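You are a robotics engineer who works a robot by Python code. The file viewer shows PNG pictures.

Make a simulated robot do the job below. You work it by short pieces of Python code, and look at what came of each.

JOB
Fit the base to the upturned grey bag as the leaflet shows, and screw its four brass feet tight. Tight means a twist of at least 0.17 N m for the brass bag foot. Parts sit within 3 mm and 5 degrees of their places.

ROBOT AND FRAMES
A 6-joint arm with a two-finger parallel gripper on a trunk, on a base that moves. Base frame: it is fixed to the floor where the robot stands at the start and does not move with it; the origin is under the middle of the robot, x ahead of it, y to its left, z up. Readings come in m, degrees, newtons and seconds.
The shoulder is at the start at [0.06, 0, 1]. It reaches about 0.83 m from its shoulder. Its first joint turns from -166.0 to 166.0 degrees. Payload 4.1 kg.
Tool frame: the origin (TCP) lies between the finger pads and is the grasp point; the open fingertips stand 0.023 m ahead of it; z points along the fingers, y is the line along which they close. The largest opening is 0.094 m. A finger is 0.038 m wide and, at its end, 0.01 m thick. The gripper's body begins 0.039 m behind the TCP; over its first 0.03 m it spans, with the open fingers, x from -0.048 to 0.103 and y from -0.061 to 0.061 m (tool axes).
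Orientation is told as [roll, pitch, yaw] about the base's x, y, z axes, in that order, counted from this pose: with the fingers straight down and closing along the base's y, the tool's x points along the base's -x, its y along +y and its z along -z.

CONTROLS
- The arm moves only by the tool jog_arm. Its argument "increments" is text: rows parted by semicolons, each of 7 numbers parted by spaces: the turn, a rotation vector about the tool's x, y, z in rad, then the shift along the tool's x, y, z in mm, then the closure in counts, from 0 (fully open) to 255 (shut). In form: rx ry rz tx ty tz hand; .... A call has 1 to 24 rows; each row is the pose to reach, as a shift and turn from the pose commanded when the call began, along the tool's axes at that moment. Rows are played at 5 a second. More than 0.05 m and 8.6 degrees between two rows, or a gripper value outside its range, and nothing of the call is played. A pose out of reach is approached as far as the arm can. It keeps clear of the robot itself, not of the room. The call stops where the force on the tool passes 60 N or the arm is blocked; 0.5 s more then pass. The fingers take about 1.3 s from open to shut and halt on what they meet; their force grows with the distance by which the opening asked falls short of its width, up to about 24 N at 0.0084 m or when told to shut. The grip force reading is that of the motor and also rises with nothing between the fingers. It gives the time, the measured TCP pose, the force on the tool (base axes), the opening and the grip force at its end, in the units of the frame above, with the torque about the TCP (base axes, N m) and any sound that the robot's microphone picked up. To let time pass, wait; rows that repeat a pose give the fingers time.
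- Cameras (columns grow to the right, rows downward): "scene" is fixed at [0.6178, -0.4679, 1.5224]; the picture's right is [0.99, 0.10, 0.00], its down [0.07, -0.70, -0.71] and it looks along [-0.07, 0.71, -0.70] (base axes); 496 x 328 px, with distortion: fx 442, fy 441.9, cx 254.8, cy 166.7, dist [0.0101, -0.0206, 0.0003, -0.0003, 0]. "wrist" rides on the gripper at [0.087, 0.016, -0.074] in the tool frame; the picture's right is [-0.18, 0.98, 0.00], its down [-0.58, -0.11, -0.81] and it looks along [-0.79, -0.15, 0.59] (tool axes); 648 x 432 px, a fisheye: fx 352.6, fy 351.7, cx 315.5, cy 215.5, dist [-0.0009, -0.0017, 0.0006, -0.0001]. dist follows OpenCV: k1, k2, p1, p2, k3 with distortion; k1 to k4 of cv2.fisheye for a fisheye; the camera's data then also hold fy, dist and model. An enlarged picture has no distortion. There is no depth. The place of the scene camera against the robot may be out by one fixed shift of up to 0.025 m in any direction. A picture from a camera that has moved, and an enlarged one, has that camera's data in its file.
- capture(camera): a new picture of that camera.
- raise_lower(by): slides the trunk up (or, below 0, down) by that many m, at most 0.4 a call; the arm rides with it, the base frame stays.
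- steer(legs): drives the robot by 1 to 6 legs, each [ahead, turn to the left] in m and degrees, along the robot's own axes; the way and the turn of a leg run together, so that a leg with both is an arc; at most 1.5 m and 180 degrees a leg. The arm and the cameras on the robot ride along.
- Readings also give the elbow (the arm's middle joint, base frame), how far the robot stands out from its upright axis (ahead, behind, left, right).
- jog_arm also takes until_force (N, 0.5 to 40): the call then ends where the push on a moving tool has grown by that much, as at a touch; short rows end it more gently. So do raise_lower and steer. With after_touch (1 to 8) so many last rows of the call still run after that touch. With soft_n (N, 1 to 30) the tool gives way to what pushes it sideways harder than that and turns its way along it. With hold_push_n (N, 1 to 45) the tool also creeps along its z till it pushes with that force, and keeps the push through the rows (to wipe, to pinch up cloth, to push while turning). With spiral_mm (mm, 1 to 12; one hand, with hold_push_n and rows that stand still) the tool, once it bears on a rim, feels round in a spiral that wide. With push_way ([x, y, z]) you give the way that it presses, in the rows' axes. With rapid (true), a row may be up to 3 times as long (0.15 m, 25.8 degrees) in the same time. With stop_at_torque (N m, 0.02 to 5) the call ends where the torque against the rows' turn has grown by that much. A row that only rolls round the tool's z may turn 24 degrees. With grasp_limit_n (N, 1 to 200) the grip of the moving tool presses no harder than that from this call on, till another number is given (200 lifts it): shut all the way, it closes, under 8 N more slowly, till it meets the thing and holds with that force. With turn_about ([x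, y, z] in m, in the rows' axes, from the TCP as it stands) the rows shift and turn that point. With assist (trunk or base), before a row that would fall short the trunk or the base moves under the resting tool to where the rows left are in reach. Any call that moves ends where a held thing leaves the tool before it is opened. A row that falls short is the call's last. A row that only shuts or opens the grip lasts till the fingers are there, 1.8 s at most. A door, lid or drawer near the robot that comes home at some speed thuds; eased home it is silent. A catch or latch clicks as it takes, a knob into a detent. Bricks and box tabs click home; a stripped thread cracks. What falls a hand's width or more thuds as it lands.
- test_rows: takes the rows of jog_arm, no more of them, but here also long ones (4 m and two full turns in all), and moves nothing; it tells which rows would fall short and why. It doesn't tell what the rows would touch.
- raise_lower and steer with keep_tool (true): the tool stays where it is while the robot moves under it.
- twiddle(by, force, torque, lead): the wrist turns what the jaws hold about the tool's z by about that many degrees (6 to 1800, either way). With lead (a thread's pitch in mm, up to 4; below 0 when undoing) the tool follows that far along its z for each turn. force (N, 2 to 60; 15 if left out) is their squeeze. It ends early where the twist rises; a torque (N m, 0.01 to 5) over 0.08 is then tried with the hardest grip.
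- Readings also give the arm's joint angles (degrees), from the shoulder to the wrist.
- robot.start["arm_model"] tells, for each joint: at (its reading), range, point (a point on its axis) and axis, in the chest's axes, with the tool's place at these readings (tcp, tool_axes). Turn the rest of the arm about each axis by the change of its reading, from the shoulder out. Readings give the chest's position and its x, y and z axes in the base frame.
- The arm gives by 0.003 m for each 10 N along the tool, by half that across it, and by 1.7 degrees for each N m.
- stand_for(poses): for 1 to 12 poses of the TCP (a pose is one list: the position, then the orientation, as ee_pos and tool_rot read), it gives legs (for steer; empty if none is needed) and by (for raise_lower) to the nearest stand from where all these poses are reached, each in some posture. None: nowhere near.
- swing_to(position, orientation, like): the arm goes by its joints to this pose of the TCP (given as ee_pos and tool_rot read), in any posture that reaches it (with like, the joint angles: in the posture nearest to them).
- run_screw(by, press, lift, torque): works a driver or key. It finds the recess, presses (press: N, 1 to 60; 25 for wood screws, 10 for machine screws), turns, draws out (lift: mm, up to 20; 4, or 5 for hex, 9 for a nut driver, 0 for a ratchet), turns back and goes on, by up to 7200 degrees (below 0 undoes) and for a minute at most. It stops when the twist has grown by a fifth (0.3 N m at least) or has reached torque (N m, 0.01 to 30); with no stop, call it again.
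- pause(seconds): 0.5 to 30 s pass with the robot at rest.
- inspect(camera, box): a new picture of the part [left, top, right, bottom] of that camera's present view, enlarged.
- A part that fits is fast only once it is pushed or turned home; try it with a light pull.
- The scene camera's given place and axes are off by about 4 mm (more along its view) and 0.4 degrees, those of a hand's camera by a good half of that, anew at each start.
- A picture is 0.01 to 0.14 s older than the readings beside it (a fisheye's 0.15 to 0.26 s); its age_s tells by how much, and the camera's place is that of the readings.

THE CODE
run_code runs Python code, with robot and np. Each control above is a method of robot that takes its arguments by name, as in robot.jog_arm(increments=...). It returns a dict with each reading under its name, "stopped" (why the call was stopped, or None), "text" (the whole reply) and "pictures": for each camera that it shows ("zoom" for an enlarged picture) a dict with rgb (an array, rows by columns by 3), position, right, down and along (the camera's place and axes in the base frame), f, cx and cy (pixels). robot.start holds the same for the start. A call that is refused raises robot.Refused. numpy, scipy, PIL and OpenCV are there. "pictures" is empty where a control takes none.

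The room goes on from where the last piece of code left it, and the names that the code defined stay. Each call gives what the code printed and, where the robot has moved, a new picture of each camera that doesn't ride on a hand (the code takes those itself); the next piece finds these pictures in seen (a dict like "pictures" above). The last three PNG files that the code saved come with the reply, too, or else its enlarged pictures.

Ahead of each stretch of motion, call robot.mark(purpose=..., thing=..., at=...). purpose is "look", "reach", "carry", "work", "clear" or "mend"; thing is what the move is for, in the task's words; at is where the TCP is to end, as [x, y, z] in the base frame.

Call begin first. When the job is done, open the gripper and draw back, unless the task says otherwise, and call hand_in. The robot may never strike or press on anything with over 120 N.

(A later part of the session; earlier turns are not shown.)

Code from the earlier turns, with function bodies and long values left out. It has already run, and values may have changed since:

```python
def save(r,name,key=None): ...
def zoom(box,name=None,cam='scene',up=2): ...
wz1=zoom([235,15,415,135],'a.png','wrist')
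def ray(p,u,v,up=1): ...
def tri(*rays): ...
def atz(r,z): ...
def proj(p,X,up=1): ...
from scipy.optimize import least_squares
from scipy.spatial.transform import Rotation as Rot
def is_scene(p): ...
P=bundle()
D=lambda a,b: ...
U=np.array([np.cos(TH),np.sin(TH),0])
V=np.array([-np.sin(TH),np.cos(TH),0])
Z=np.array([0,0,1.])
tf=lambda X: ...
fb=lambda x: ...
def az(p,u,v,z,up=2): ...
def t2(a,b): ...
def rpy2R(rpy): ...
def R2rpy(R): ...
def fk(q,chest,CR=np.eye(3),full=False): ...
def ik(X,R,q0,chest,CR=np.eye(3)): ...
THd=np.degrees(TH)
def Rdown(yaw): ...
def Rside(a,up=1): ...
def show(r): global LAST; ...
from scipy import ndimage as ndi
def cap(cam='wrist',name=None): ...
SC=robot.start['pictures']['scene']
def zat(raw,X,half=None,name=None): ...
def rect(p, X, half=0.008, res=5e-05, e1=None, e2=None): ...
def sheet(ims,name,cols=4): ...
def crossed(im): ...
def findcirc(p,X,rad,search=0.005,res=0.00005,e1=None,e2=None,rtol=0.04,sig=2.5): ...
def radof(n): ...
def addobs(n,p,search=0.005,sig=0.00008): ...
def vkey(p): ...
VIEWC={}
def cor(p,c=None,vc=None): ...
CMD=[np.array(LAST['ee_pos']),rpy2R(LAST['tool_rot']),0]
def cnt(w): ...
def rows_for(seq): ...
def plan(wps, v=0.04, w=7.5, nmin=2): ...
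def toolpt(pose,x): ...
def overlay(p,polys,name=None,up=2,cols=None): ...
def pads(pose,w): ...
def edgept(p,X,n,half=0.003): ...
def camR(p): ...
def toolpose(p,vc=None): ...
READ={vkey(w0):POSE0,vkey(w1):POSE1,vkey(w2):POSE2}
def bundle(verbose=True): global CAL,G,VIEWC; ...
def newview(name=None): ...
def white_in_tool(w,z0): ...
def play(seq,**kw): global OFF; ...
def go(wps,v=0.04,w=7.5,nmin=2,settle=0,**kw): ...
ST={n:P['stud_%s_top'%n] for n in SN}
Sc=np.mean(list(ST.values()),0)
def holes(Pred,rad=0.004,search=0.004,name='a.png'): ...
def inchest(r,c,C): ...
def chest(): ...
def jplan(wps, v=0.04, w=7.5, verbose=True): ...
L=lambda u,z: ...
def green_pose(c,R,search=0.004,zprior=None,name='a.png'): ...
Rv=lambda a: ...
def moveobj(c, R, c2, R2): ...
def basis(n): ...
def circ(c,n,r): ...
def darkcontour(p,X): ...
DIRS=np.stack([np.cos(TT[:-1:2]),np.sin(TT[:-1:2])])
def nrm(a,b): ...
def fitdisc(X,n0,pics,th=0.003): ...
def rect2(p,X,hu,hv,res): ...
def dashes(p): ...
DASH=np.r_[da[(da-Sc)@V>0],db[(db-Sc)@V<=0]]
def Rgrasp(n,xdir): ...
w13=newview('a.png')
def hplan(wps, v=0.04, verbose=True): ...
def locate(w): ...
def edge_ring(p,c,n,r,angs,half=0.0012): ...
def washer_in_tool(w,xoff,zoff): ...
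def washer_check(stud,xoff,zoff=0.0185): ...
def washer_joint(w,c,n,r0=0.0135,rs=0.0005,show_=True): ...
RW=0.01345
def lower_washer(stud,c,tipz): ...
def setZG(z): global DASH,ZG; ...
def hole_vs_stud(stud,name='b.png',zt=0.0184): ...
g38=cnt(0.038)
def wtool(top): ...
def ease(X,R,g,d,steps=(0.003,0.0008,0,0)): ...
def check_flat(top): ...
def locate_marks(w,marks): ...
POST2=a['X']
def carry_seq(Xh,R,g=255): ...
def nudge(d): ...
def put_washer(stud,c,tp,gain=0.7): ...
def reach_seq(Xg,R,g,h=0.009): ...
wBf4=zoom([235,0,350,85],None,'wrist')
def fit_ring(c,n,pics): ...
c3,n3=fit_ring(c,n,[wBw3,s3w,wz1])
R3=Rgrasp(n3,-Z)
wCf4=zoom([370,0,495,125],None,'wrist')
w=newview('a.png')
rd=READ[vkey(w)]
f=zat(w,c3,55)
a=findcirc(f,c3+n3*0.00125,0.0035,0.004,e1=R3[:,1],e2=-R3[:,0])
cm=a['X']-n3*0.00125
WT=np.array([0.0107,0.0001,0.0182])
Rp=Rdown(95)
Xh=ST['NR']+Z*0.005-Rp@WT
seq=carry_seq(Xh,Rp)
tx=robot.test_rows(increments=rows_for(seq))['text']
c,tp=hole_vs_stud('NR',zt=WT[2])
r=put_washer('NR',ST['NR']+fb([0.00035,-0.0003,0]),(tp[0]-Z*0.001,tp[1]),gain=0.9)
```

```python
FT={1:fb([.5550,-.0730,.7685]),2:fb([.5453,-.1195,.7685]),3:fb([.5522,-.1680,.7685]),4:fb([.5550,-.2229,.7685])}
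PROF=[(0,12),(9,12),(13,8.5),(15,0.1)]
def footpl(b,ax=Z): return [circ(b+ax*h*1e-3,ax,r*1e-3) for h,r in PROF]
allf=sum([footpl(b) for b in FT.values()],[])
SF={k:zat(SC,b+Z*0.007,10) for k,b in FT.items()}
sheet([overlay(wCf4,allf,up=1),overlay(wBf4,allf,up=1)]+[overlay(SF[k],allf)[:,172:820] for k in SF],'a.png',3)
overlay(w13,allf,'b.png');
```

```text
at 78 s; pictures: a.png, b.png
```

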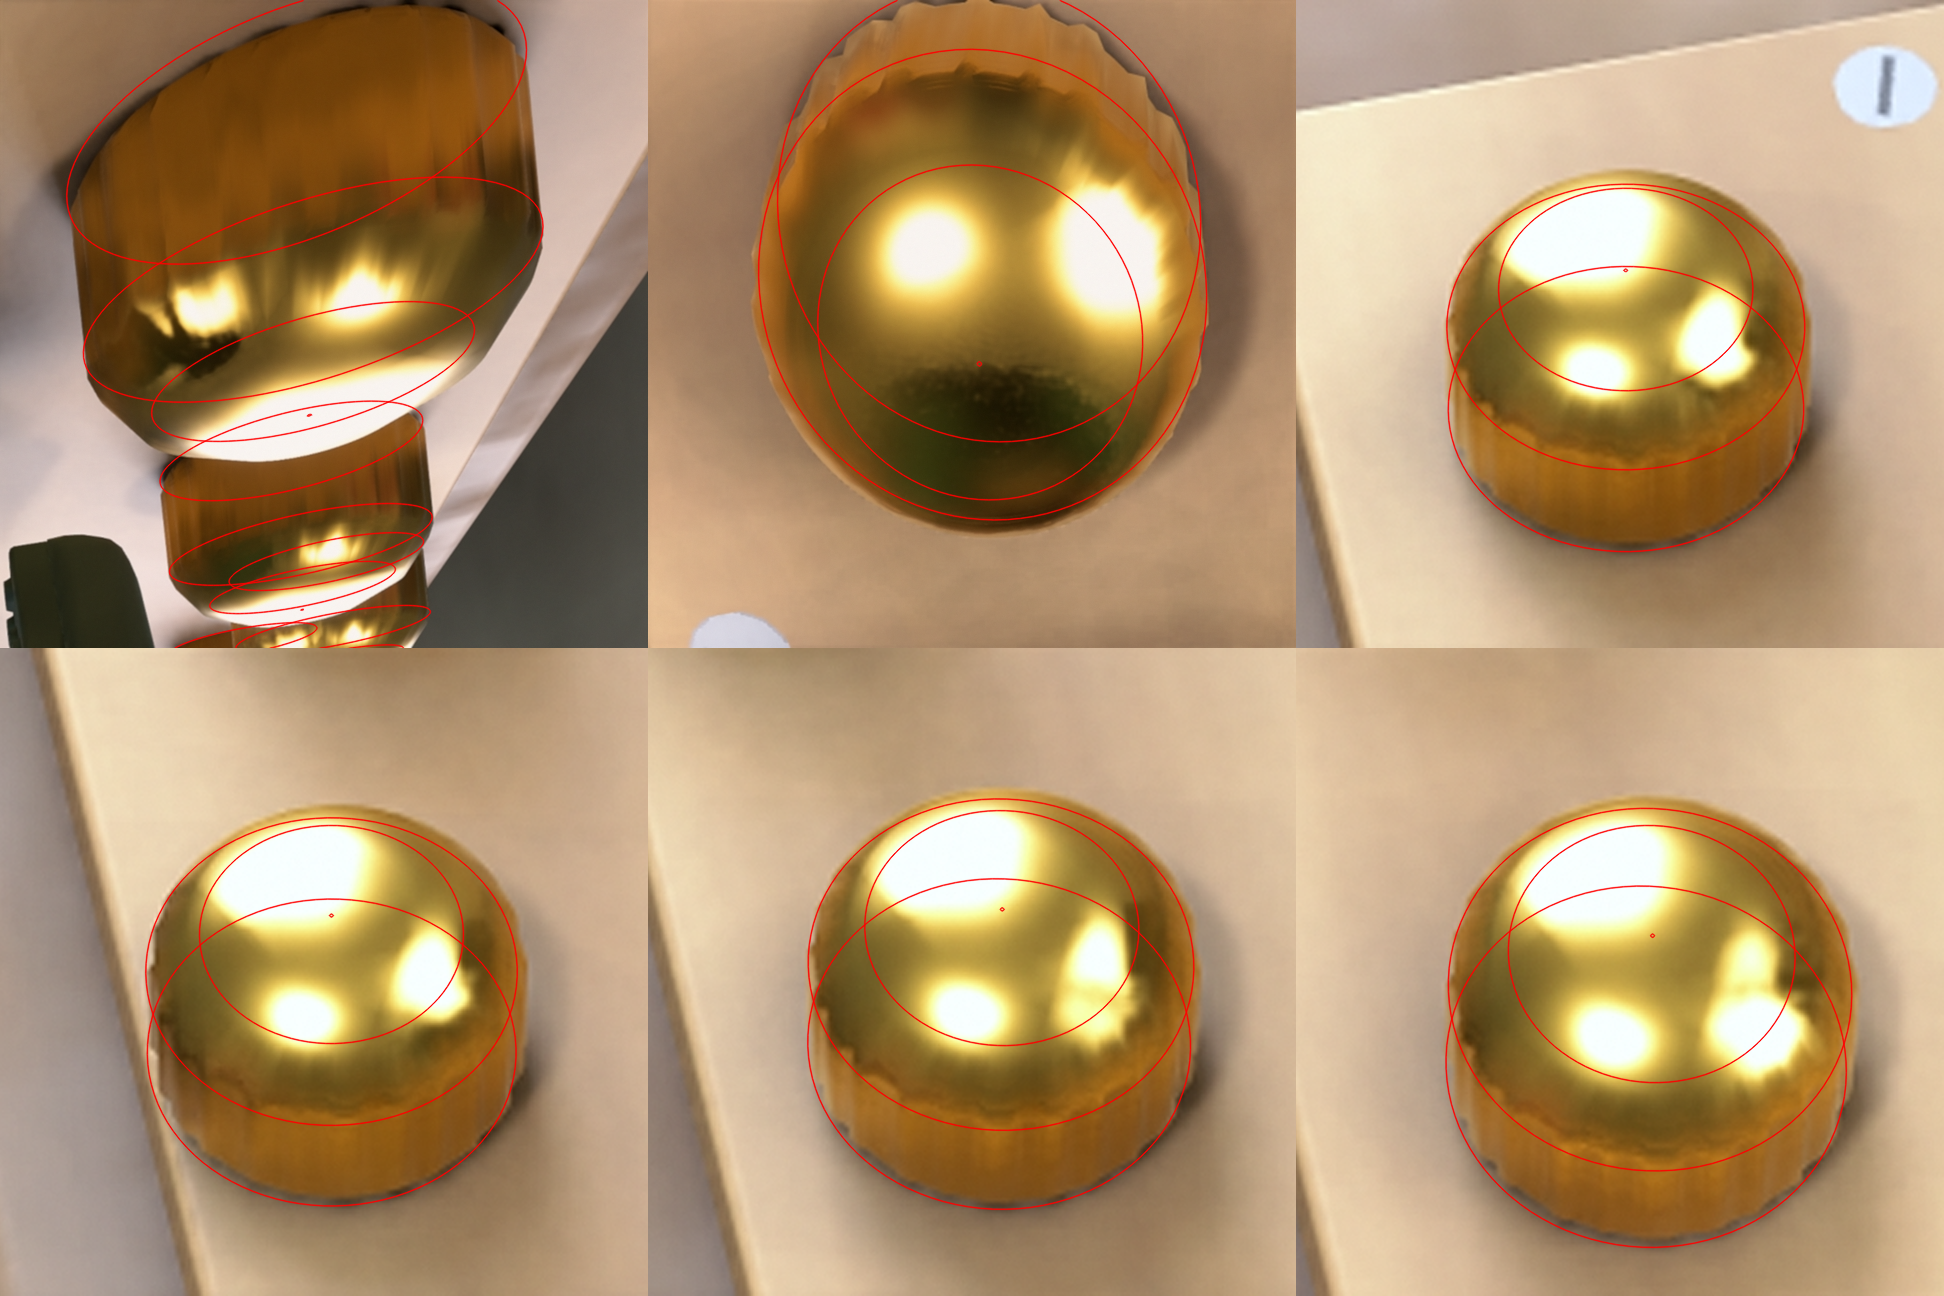

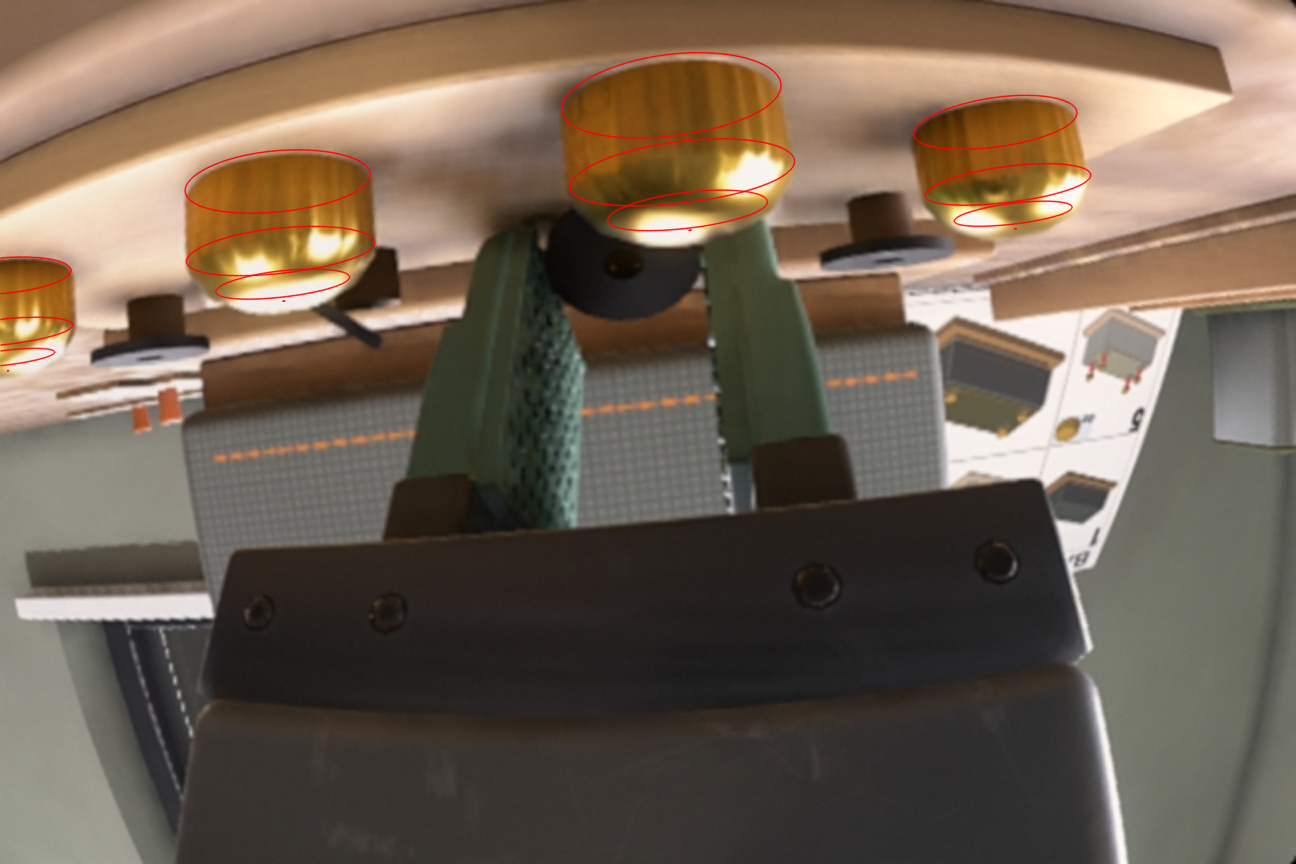

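```python
PROF=[(0,11.8),(10,11.9),(14,8.8),(15.5,4.5),(16,0.1)]
def fit_foot(pics,b,free=(0,1),ax=Z,okf=None,iters=(0.0018,0.0008,0.0005)):
    E3=np.stack([U,V,Z])[list(free)];b=b.copy()
    ims=[[ndi.gaussian_filter(np.log(p['rgb'][...,k].astype(float)+20),1.2) for k in range(3)] for p in pics]
    for half in iters:
        A=[];y=[]
        for p,im in zip(pics,ims):
            q=cor(p);pts=np.concatenate(footpl(b,ax));uv=proj(q,pts);sc=p['f']/((b-q['position'])@q['along'])
            for d in DIRS.T:
                i=(uv@d).argmax()
                if okf and not okf(q,pts[i]): continue
                t=np.linspace(-half,half,61)*sc;L_=uv[i]+t[:,None]*d
                if L_.min()<2 or L_[:,0].max()>im[0].shape[1]-3 or L_[:,1].max()>im[0].shape[0]-3: continue
                pr=np.stack([ndi.map_coordinates(m,[L_[:,1],L_[:,0]],order=1) for m in im],1);g=ndi.gaussian_filter1d(pr,1.5,axis=0,order=1)
                g=np.linalg.norm(g,axis=1)*0.3+np.maximum(0,g[:,2]-g[:,0])
                A.append([(proj(q,pts[i]+e*1e-3)-uv[i])@d/sc*1e3 for e in E3]);y.append(t[g.argmax()]/sc*1e3)
        A=np.array(A);y=np.array(y);s=least_squares(lambda x:A@x[:-1]+x[-1]-y,np.zeros(len(free)+1),loss='soft_l1',f_scale=0.15);b=b+s.x[:-1]@E3*1e-3
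    print('foot',(tf(b)*1e3).round(2),'grow',s.x[-1].round(2),'med',np.median(abs(s.fun)).round(2),len(y));return b
for k in FT: FT[k][2]=0.7689;FT[k]=fit_foot([SF[k]],FT[k])
for k in FT: fit_foot([SF[k],wz1],FT[k],(0,1,2))
fit_foot([SF[4],wBf4],FT[4],(0,1,2))
POSTS={2:POST2}
for k,X in[(1,fb([.600,-.0733,.7788])),(3,fb([.600,-.173,.7788])),(4,fb([.600,-.223,.7788]))]:
    a=findcirc(zat(SC,X,12),X,0.0065,0.004);POSTS[k]=a['X'];print(k,tf(a['X']),a['score'])
Rp=Rdown(90);FZ=0.0250;g36=cnt(0.036)
Xg=FT[4]+Z*FZ
seq=reach_seq(Xg,Rp,g38,h=0.012)
for X,R,g in seq: print((tf(X)*1e3).round(),end=' ')
robot.mark(purpose='reach',thing='brass foot',at=list(Xg))
r=play(seq)
def foot_check(k):
    w=newview('a.png');marks=[]
    for X,rad in[(P['trayscrewR'],0.0036),(P['trayscrewL'],0.0036),(P['bagscrew'],0.0036)]+[(POSTS[i],0.0065) for i in POSTS]:
        u,v=proj(cor(w),X)
        if 15<u<633 and 12<v<245 and not (165<u<465 and v>85): marks.append((X,rad))
    tp=locate_marks(w,marks) if marks else toolpose(w);hw=LAST['gripper_width']/2
    def okf(q,X):
        Y=(X-tp[0])@tp[1];C=(q['position']-tp[0])@tp[1];return max(abs(Y[1]),abs(Y[1]+(C[1]-Y[1])*(0.019-Y[0])/(C[0]-Y[0])))<hw-0.0015
    f=zat(w,FT[k]+Z*0.007,55);b=fit_foot([f],FT[k],okf=okf);t=(b-tp[0])@tp[1];print('foot base in tool',(t*1e3).round(2))
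    overlay(f,footpl(b),'b.png',1);return t
t=foot_check(4)
```

```text
foot [555.21 -72.92 768.9 ] grow -0.09 med 0.08 48
foot [ 545.68 -119.49  768.9 ] grow -0.09 med 0.06 48
foot [ 552.37 -168.06  768.9 ] grow -0.11 med 0.08 48
foot [ 555.16 -222.8   768.9 ] grow -0.13 med 0.07 48
foot [555.11 -73.35 769.44] grow -0.22 med 0.14 96
foot [ 545.61 -119.89  769.48] grow -0.22 med 0.15 96
foot [ 552.36 -168.32  769.35] grow -0.25 med 0.13 96
foot [ 555.15 -223.04  769.38] grow -0.22 med 0.12 96
foot [ 555.06 -222.99  769.21] grow -0.12 med 0.09 89
1 [ 0.6001 -0.073   0.7788] 5.297593798577612
3 [ 0.6001 -0.173   0.7788] 5.9494910639557235
4 [ 0.6001 -0.2228  0.7788] 7.066416006194032
[ 689. -227.  918.] [ 668. -226.  938.] [ 635. -225.  928.] [ 603. -224.  912.] [ 571. -223.  889.] [ 555. -223.  861.] [ 555. -223.  832.] [ 555. -223.  815.] [ 555. -223.  809.] [ 555. -223.  807.] [ 555. -223.  806.] [ 555. -223.  806.] t 80.6 stop None | uvz [ 554.  -222.9  804.2] rot [-0.1, -0.2, 107.4] F [ 0.3  0.2 -0.5] M [-0.02  0.02 -0.03] w 0.0381 gf 0.1 q [28.8, 32.0, 0.0, 115.4, 0.2, 32.5, -119.7]
   read-cmd [-1.16 -0.12 -1.7 ] [ 0.2  -0.1   0.01] ["joints allow a turn about the tool's z of: [290.0, -50.0]"]
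foot [ 554.24 -224.3   768.9 ] grow -0.27 med 0.07 48
foot base in tool [ 1.67  0.32 35.  ]
at 81 s; pictures: scene, a.png, b.png
```

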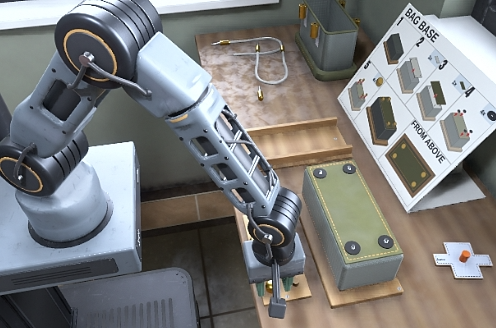

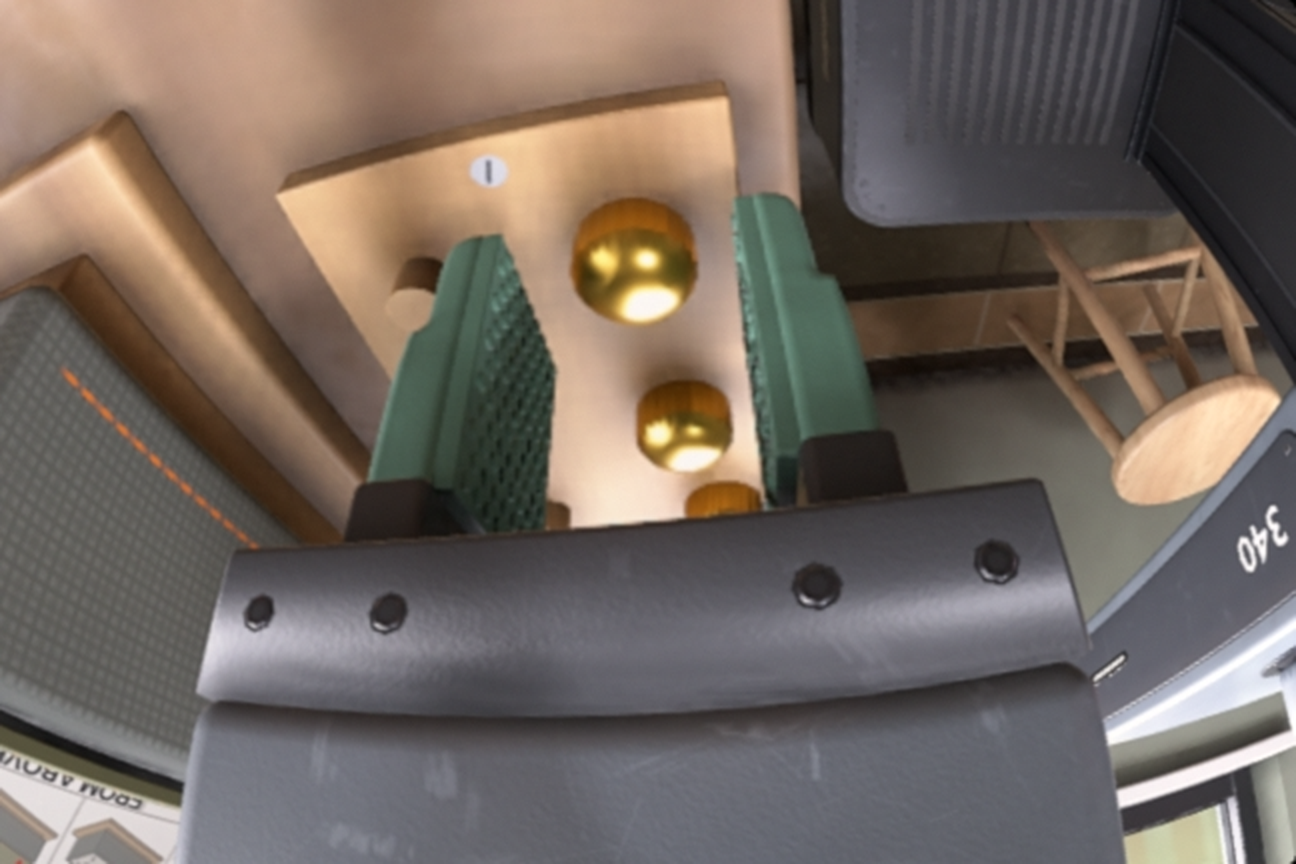

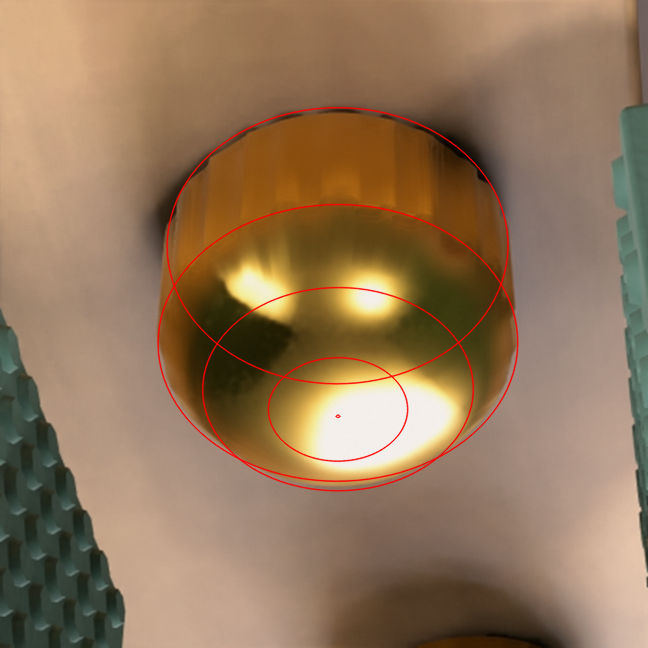

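```python
PROF=[(0,11.7),(10,11.8),(13.9,8.7),(15.4,4.5),(15.9,0.1)]
for k in FT: FT[k][2]=0.76925;FT[k]=fit_foot([SF[k]],FT[k])
def clear_view(w,X,rad):
    tp=toolpose(w);q=cor(w);hw=LAST['gripper_width']/2;C=(q['position']-tp[0])@tp[1];ok=[]
    for Y in circ(X,Z,rad)[::8]:
        u,v=proj(q,Y);Yt=(Y-tp[0])@tp[1];L_=Yt+np.linspace(0,1,120)[:,None]*(C-Yt)
        hit=((abs(L_[:,0])<0.019)&(abs(L_[:,1])>hw-0.001)&(abs(L_[:,1])<hw+0.012)&(L_[:,2]<0.023)).any()
        ok.append(3<u<645 and 3<v<255 and not hit)
    return np.mean(ok)
LEFT=[1,2,3,4]
def finger_ok(w):
    tp=toolpose(w);hw=LAST['gripper_width']/2
    def okf(q,X):
        Y=(X-tp[0])@tp[1];C=(q['position']-tp[0])@tp[1];return max(abs(Y[1]),abs(Y[1]+(C[1]-Y[1])*(0.019*np.sign(C[0])-Y[0])/(C[0]-Y[0])))<hw-0.0012
    return okf
def foot_check(k):
    w=newview('a.png');key=vkey(w);M=[]
    for X,rad in[(P['trayscrewR'],0.0035),(P['trayscrewL'],0.0035),(P['bagscrew'],0.0035)]+[(POSTS[i],0.0065) for i in POSTS]:
        if clear_view(w,X,rad)>0.7:
            f=zat(w,X,30);a=findcirc(f,X,rad,0.003)
            if a['score']>3: M.append((f,X,a['uv']))
    for j in LEFT:
        if j==k or (clear_view(w,FT[j]+Z*0.01,0.012)>0.95 and clear_view(w,FT[j],0.012)>0.95):
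            f=zat(w,FT[j]+Z*0.007,55);b=fit_foot([f],FT[j],okf=finger_ok(w) if j==k else None);M.append((f,FT[j],proj(cor(f),b)))
            if j==k: fk_,uvk=f,M[-1][2]
    def res(e):
        r=[(proj(cor(p,None,{key:e}),X)-uv)*((X-p['position'])@p['along'])/p['f']/0.00015 for p,X,uv in M]
        return np.r_[np.ravel(r),e[:3]/0.0015,e[3:]/0.002,(toolpose(w,{key:e})[0]-READ[key][0]-Z*0.0015)/0.001]
    s=least_squares(res,np.zeros(6),x_scale=0.001,loss='soft_l1');VIEWC[key]=s.x;tp=toolpose(w)
    b=atz(ray(cor(fk_),*uvk),FT[k][2]);t=(b-tp[0])@tp[1]
    print('res',s.fun[:2*len(M)].round(1),'tool',(tf(tp[0])*1e3).round(2),'-cmd',(tf(tp[0]-CMD[0])*1e3).round(2),'foot base in tool',(t*1e3).round(2))
    overlay(fk_,footpl(b),'b.png',1);return t
t=foot_check(4)
```

```text
foot [555.16 -73.18 769.25] grow -0.01 med 0.08 48
foot [ 545.64 -119.72  769.25] grow -0.01 med 0.05 48
foot [ 552.34 -168.27  769.25] grow -0.04 med 0.07 48
foot [ 555.1  -222.99  769.25] grow -0.04 med 0.07 48
foot [ 551.36 -171.12  769.25] grow -0.24 med 0.05 48
foot [ 554.19 -224.57  769.25] grow -0.21 med 0.08 48
res [-0.2 -0.  -0.2  0.4  0.3 -0.2] tool [ 555.13 -222.91  806.18] -cmd [-0.03 -0.11  0.28] foot base in tool [ 0.14  0.06 36.93]
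at 81 s; pictures: a.png, b.png
```

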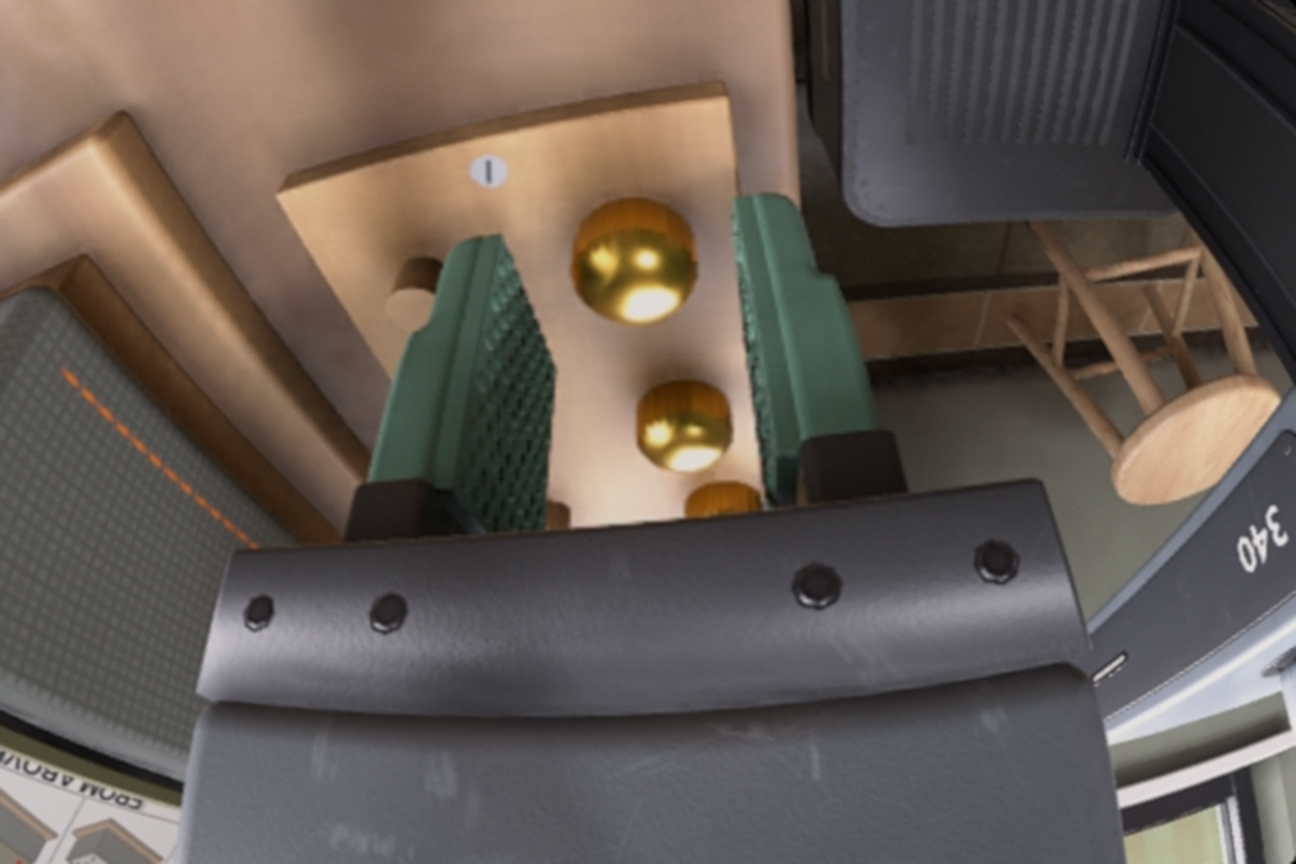

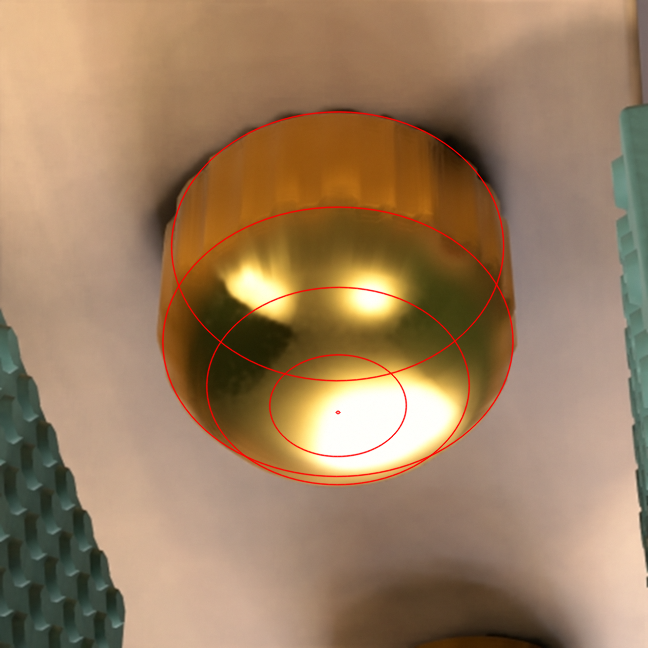

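```python
def grip_foot(k,t):
    r=go([(CMD[0]+CMD[1]@(t-np.array([0,0,FZ+0.0007])),None,None)],v=0.005,until_force=3)
    if not r['stopped']: r=play([(CMD[0],CMD[1],255)],grasp_limit_n=20)
    return foot_check(k)
FTL=grip_foot(4,t)
```

```text
t 81.7 stop None | uvz [ 556.2 -223.7  792.7] rot [-0.1, -0.2, 107.4] F [ 0.7 -1.   0. ] M [-0.01 -0.02  0.01] w 0.0381 gf 0.1 q [28.7, 33.6, 0.0, 115.3, 0.2, 31.1, -119.6]
   read-cmd [ 1.06 -0.76 -1.97] [ 0.2  -0.1   0.01] ["joints allow a turn about the tool's z of: [290.0, -50.0]"]
t 82.9 stop None | uvz [ 556.1 -223.6  792.7] rot [-0.1, -0.2, 107.4] F [ 0.1 -0.3  0.5] M [ 0.01 -0.01 -0.02] w 0.0223 gf 18.6 q [28.7, 33.6, 0.0, 115.3, 0.2, 31.0, -119.6]
   read-cmd [ 1.   -0.63 -1.97] [ 0.2  -0.1   0.01] ['mean force: [-0.1, -0.11, -0.06]', "joints allow a turn about the tool's z of: [290.0, -50.0]"]
foot [ 554.72 -222.4   769.25] grow -0.07 med 0.04 23
res [-0.6  0.6 -0.2 -0.5  1.1 -0. ] tool [ 555.14 -223.03  794.32] -cmd [ 0.04 -0.08 -0.35] foot base in tool [ 0.06 -0.05 25.07]
at 83 s; pictures: scene, a.png, b.png
```

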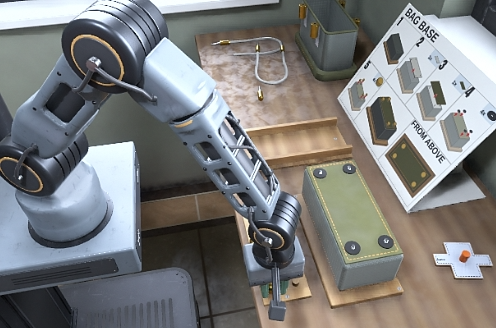

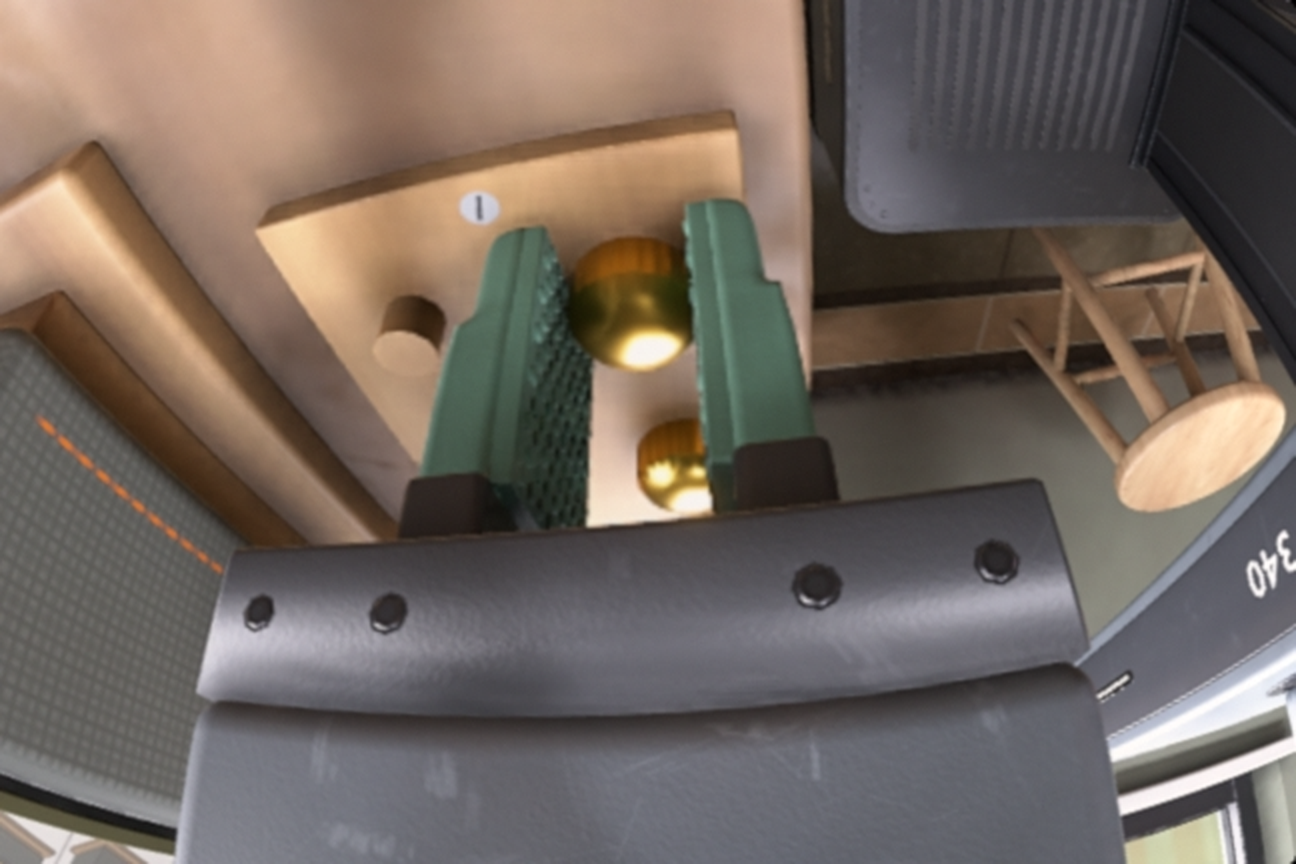

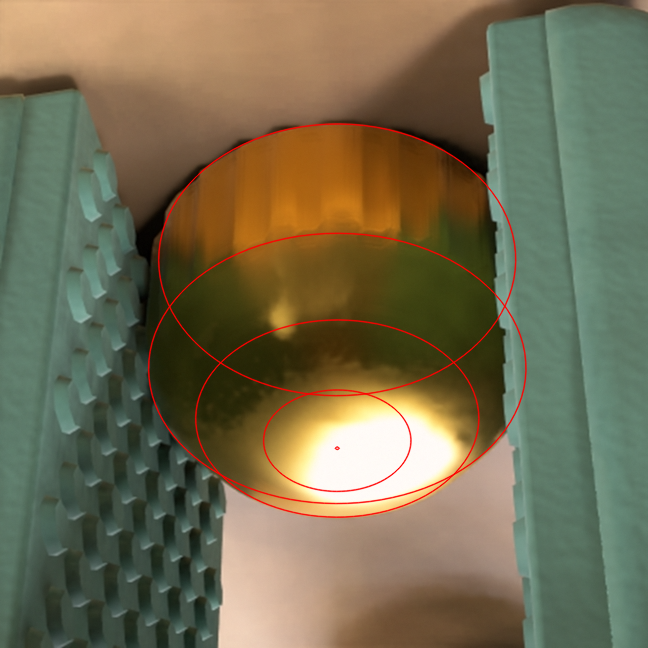

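```python
LEFT.remove(4)
def refresh_dash():
    global DASH
    A=[];B=[]
    for s_ in(zat(SC,Sc+V*0.06-Z*0.01,28),zat(SC,Sc-V*0.065-Z*0.01,32)):
        for x in dashes(s_)[0]:
            i=np.linalg.norm(DASH-x,axis=1).argmin()
            if np.linalg.norm(DASH[i]-x)<0.003: A.append(DASH[i]);B.append(x)
    A=np.array(A);B=np.array(B);mv=lambda x,Pp:Pp+x[0]*U*1e-3+x[1]*V*1e-3+np.cross(Z,Pp-Sc)*x[2]*1e-2
    s=least_squares(lambda x:((mv(x,A)-B)*1e4).ravel(),np.zeros(3),loss='cauchy');DASH=mv(s.x,DASH);print('panel moved',s.x.round(2),len(A))
def locate(w):
    k=vkey(w);zs=[zoom(b,None,'wrist') for b in([100,0,330,200],[310,0,540,200])];M=[]
    VIEWC.setdefault(k,np.r_[(CMD[0]-toolpose(w)[0])*0.7,0,0,0])
    for p in zs:
        for d in dashes(p)[0]:
            i=np.linalg.norm(DASH-d,axis=1).argmin()
            if np.linalg.norm(DASH[i]-d)<0.0034: M.append((p,DASH[i],proj(cor(p),d)))
    def res(e):
        qs={id(p):cor(p,None,{k:e}) for p in zs}
        r=[(proj(qs[id(p)],X)-uv)*((X-p['position'])@p['along'])/p['f']/0.00008 for p,X,uv in M]
        return np.r_[np.ravel(r),e[:3]/0.002,e[3:]/0.003]
    e=VIEWC[k]
    for it in range(2):
        s=least_squares(res,e,x_scale=0.001,loss='soft_l1',f_scale=0.7);e=s.x;er=np.hypot(*s.fun[:2*len(M)].reshape(-1,2).T);M=[m for m,x in zip(M,er) if x<1.5]
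    VIEWC[k]=e;tp=toolpose(w)
    print('stitches',len(M),'rms',er.mean().round(2),'tool',(tf(tp[0])*1e3).round(2),'-cmd',(tf(tp[0]-CMD[0])*1e3).round(2),'z axis',tf(tp[1][:,2]).round(4));return tp
def foot_vs_stud(stud):
    w=newview();tp=locate(w);b=tp[0]+tp[1]@FTL;f=zat(w,b+Z*0.007,55);b2=fit_foot([f],b,okf=finger_ok(w));fs=zat(SC,b+Z*0.004,12)
    print('foot base - stud top',(tf(b2-ST[stud])*1e3).round(2),'shift in hand',((b2-b)@tp[1]*1e3).round(2))
    sheet([overlay(f,footpl(b2)[:2],up=1),overlay(fs,footpl(b2)[:2])[:,172:820]],'b.png');return b2,tp
refresh_dash()
Xh=ST['FR']+Z*0.003-Rp@FTL
seq=carry_seq(Xh,Rp)
tx=robot.test_rows(increments=rows_for(seq))['text'];print(tx);assert tx.startswith('every')
robot.mark(purpose='carry',thing='brass foot',at=list(Xh-Z*0.004))
r=play(seq);b,tp=foot_vs_stud('FR')
```

```text
panel moved [ 0.07 -0.06 -0.08] 85
every row is in reach
t 85.9 stop None | uvz [ 750.  -237.4  913.5] rot [-0.1, -0.2, 107.4] F [-0.3 -1.3  0.1] M [ 0.02  0.03 -0.01] w 0.0223 gf 18.9 q [20.7, 50.0, 0.0, 60.2, 0.1, 69.8, -111.5]
   read-cmd [ 0.22  0.61 -1.71] [ 0.2  -0.1   0.01] ["joints allow a turn about the tool's z of: [280.0, -60.0]"]
stitches 28 rms 0.32 tool [ 749.31 -238.04  915.55] -cmd [-0.51 -0.08  0.34] z axis [ 0.0013  0.0023 -1.    ]
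foot [ 749.32 -237.99  890.48] grow 0.03 med 0.05 23
foot base - stud top [-0.55  0.03  3.34] shift in hand [-0.06  0.07  0.  ]
at 86 s; pictures: scene, b.png
```

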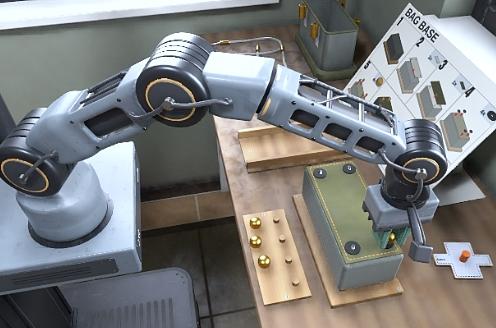

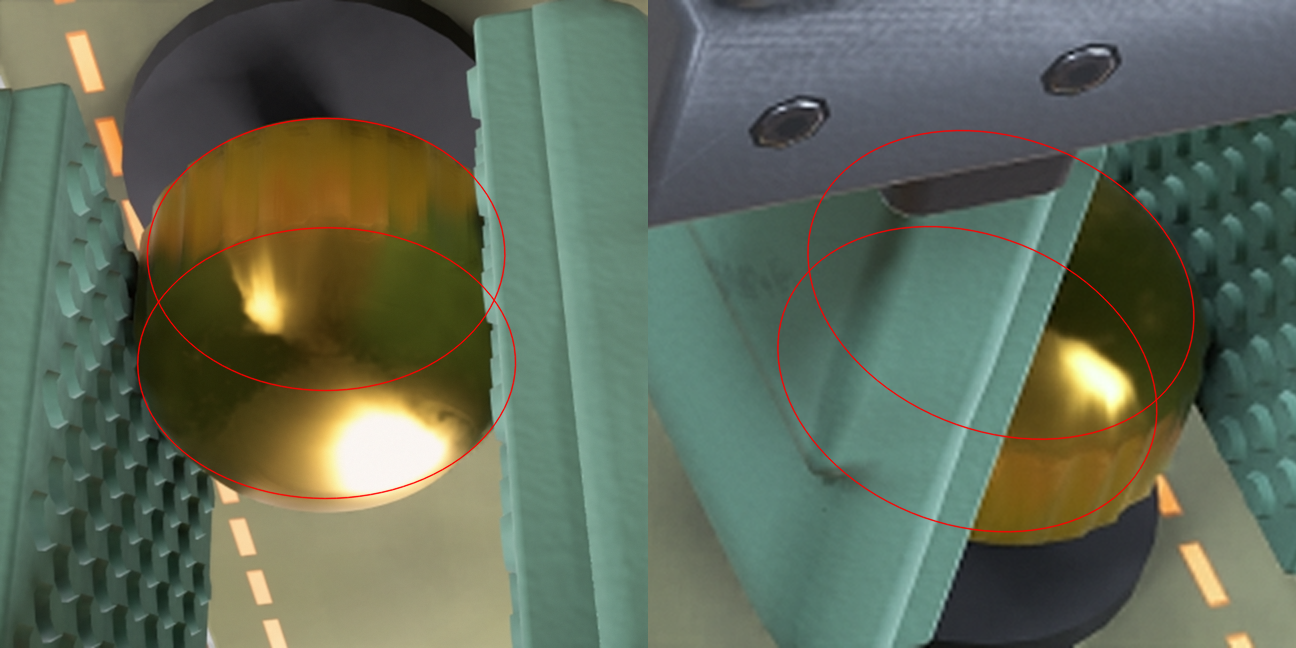

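```python
def set_foot(stud,b,gain=0.7):
    d=(ST[stud]-b)*gain;d[2]=0;c0=CMD[0].copy()
    r=go([(c0+d-Z*0.001,None,None),(c0+d-Z*0.008,None,None)],v=0.0018,until_force=4)
    return foot_vs_stud(stud)
b,tp=set_foot('FR',b)
```

```text
t 87.7 stop stopped in row 6: the force on the tool changed by as much as was asked; the commanded pose now lies on the row's line, as far along as the tool got | uvz [ 750.8 -238.2  908.5] rot [-0.1, -0.2, 107.4] F [-0.4  1.   0.8] M [-0.01  0.01 -0.02] w 0.0223 gf 18.5 q [20.7, 50.3, 0.0, 60.6, 0.1, 69.1, -111.5]
["joints allow a turn about the tool's z of: [280.0, -60.0]", "stopped in row 6: the force on the tool changed by as much as was asked; the commanded pose now lies on the row's line, as far along as the tool got"]
   cmd now [ 750.2102 -237.9814  910.2074]
stitches 27 rms 0.3 tool [ 749.82 -237.82  909.68] -cmd [-0.39  0.16 -0.53] z axis [ 0.0017  0.0023 -1.    ]
foot [ 749.9  -237.78  884.61] grow 0.03 med 0.04 23
foot base - stud top [ 0.03  0.23 -2.54] shift in hand [-0.04  0.01  0.  ]
at 88 s; pictures: scene, b.png
```

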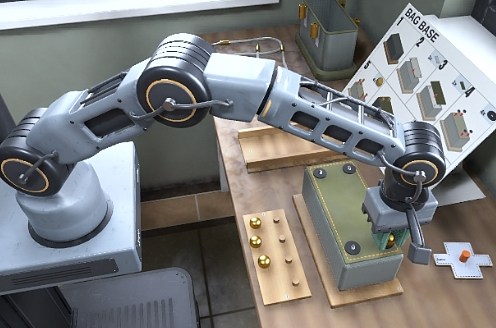

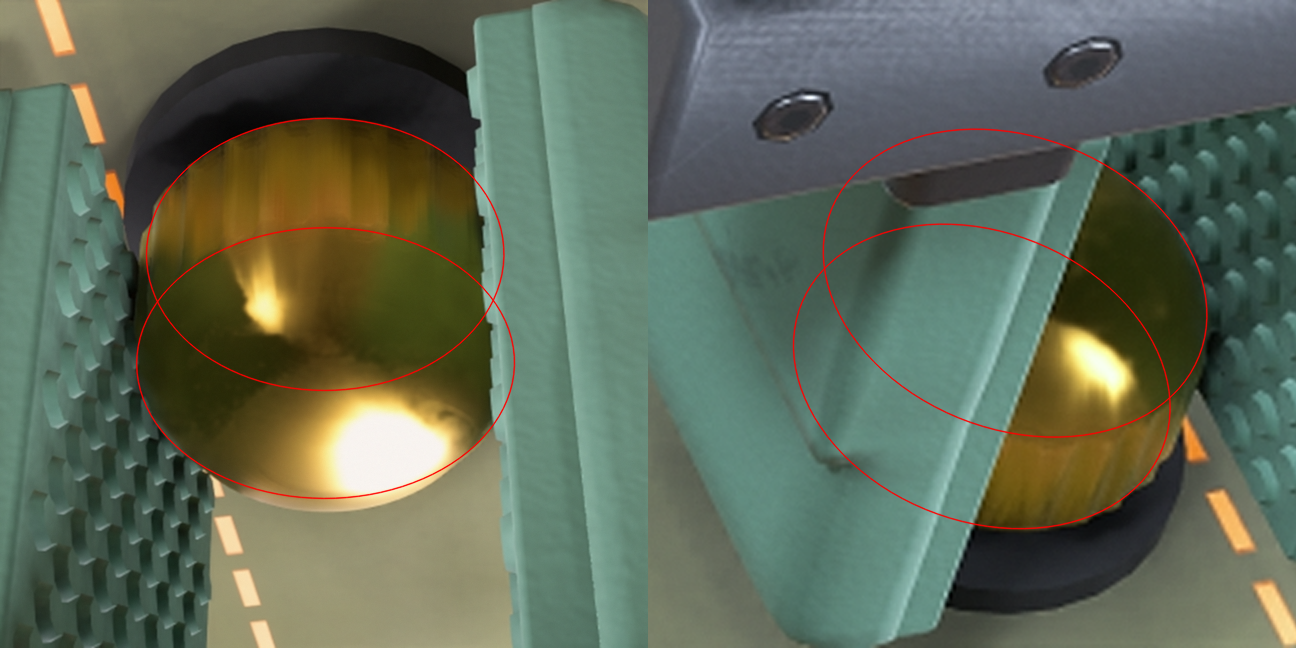

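```python
def extra(r): print('  ',[l for l in r['text'].split('\n') if l.split(':')[0] not in robot.start])
def yaw_of(r): return r['tool_rot'][2]-THd
def roll(deg,g,dz=0,step=22.5,**kw):
    n=int(np.ceil(abs(deg)/step));q0=LAST['joint angles'][6]
    r=robot.jog_arm(increments='; '.join('0 0 %.5f 0 0 %.3f %d'%(np.radians(deg*i/n),dz*i/n,g) for i in range(1,n+1)),**kw);show(r);extra(r)
    print('   rolled',round(r['joint angles'][6]-q0,1))
    CMD[1]=CMD[1]@Rot.from_euler('z',r['joint angles'][6]-q0 if r['stopped'] else deg,degrees=True).as_matrix();CMD[2]=g;CMD[0]=CMD[0]-Z*dz*1e-3;return r
robot.mark(purpose='work',thing='brass foot',at=list(CMD[0]-Z*0.0043))
r=roll(270,255,hold_push_n=4,stop_at_torque=0.15)
CMD[0][2]-=0.001
b,tp=foot_vs_stud('FR')
```

```text
t 90.7 stop None | uvz [ 750.  -238.5  906.8] rot [0.0, 0.0, -162.8] F [0.3 3.3 4.6] M [0.01 0.05 0.02] w 0.0223 gf 18.3 q [20.7, 50.5, 0.0, 60.3, 0.2, 69.3, 158.8]
   ["joints allow a turn about the tool's z of: [10.0, -330.0]"]
   rolled 270.3
stitches 9 rms 0.26 tool [ 749.41 -237.89  908.37] -cmd [-0.8   0.09 -0.84] z axis [ 0.0005  0.0098 -1.    ]
foot [ 749.55 -237.64  883.3 ] grow -0.02 med 0.07 24
foot base - stud top [-0.32  0.37 -3.85] shift in hand [ 0.07  0.05 -0.  ]
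at 91 s; pictures: scene, b.png
```

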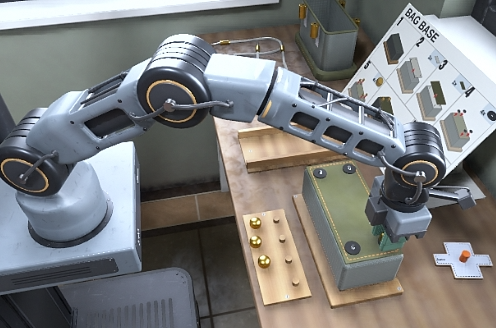

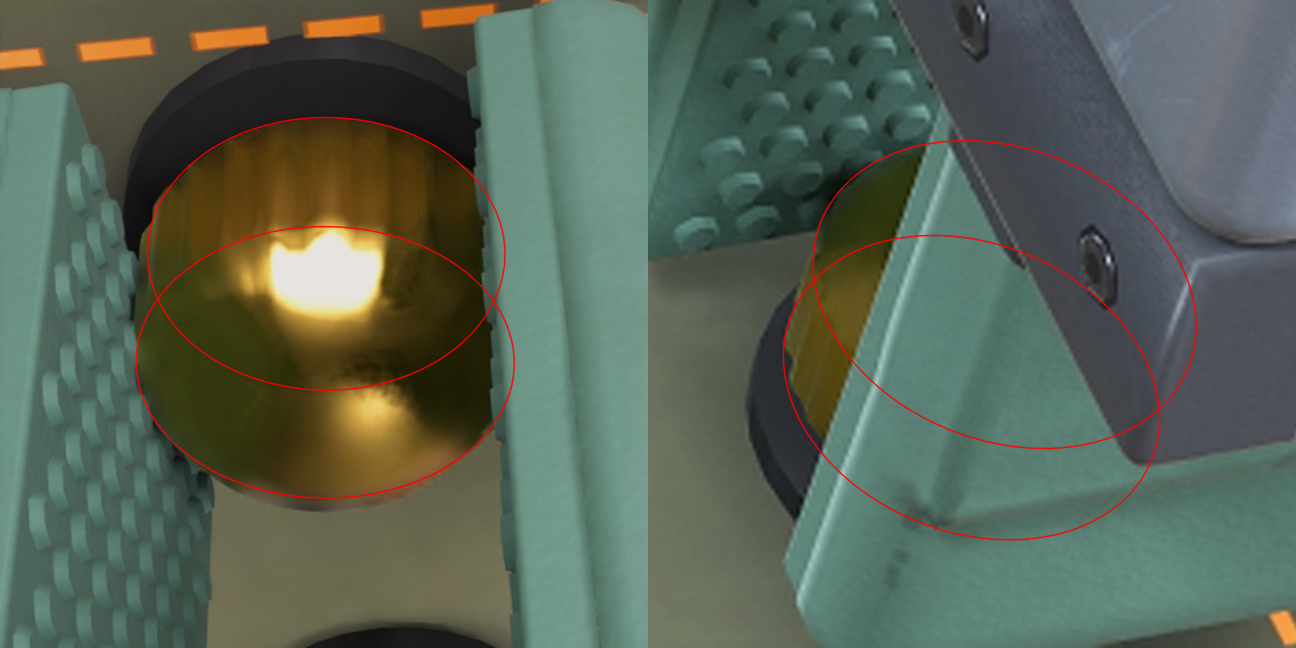

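```python
r=nudge([0,0.3,2.0])
```

```text
t 91.3 stop None | uvz [ 750.  -238.5  906.8] rot [0.1, -0.1, -162.7] F [ 0.8  0.5 -0.1] M [-0.04  0.02 -0.01] w 0.0223 gf 18.3 q [20.7, 50.4, 0.0, 60.4, 0.1, 69.2, 158.7]
   read-cmd [-0.21 -0.81 -4.41] [-0.1   0.1  -0.09] ['mean force: [-0.04, 0.53, 0.9]', "joints allow a turn about the tool's z of: [10.0, -330.0]"]
at 91 s; pictures: scene
```

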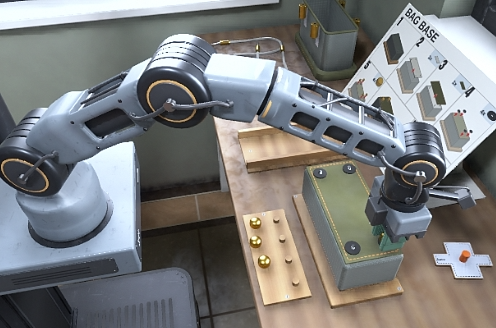

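```python
CMD[0][2]=0.9081
def twid(by,**kw):
    z0=LAST['ee_pos'][2];r=robot.twiddle(by=by,**kw);show(r);extra(r)
    CMD[1]=Rdown(yaw_of(r));CMD[2]=cnt(r['gripper_width']);return r
r=twid(1440,force=15,torque=0.24,lead=1.0)
w=newview('a.png');CMD[0][2]=r['ee_pos'][2]+0.0013;tp=locate(w)
b=ST['FR']-Z*0.0068
sheet([overlay(zat(w,b+Z*0.005,55),footpl(b)[:2],up=1),overlay(zat(SC,b+Z*0.005,12),footpl(b)[:2])[:,172:820]],'b.png')
```

```text
t 153.1 stop it turns too hard, or the strokes slip, at about 0.23 N m | uvz [ 749.4 -238.8  903. ] rot [-0.1, -0.5, -15.0] F [-0.1 -0.2 -0.3] M [ 0.02 -0.05  0.01] w 0.0348 gf 0.0 q [20.6, 50.4, 0.0, 61.2, -0.1, 67.9, 11.2]
   ['mean force: [-0.03, 0.17, 0.33]', 'fingers rolled: 1161.0', 'strokes: 10']
stitches 17 rms 0.42 tool [ 750.02 -237.83  904.28] -cmd [-0.19 -0.15 -0.02] z axis [ 0.007  -0.0061 -1.    ]
at 153 s; pictures: scene, a.png, b.png
```

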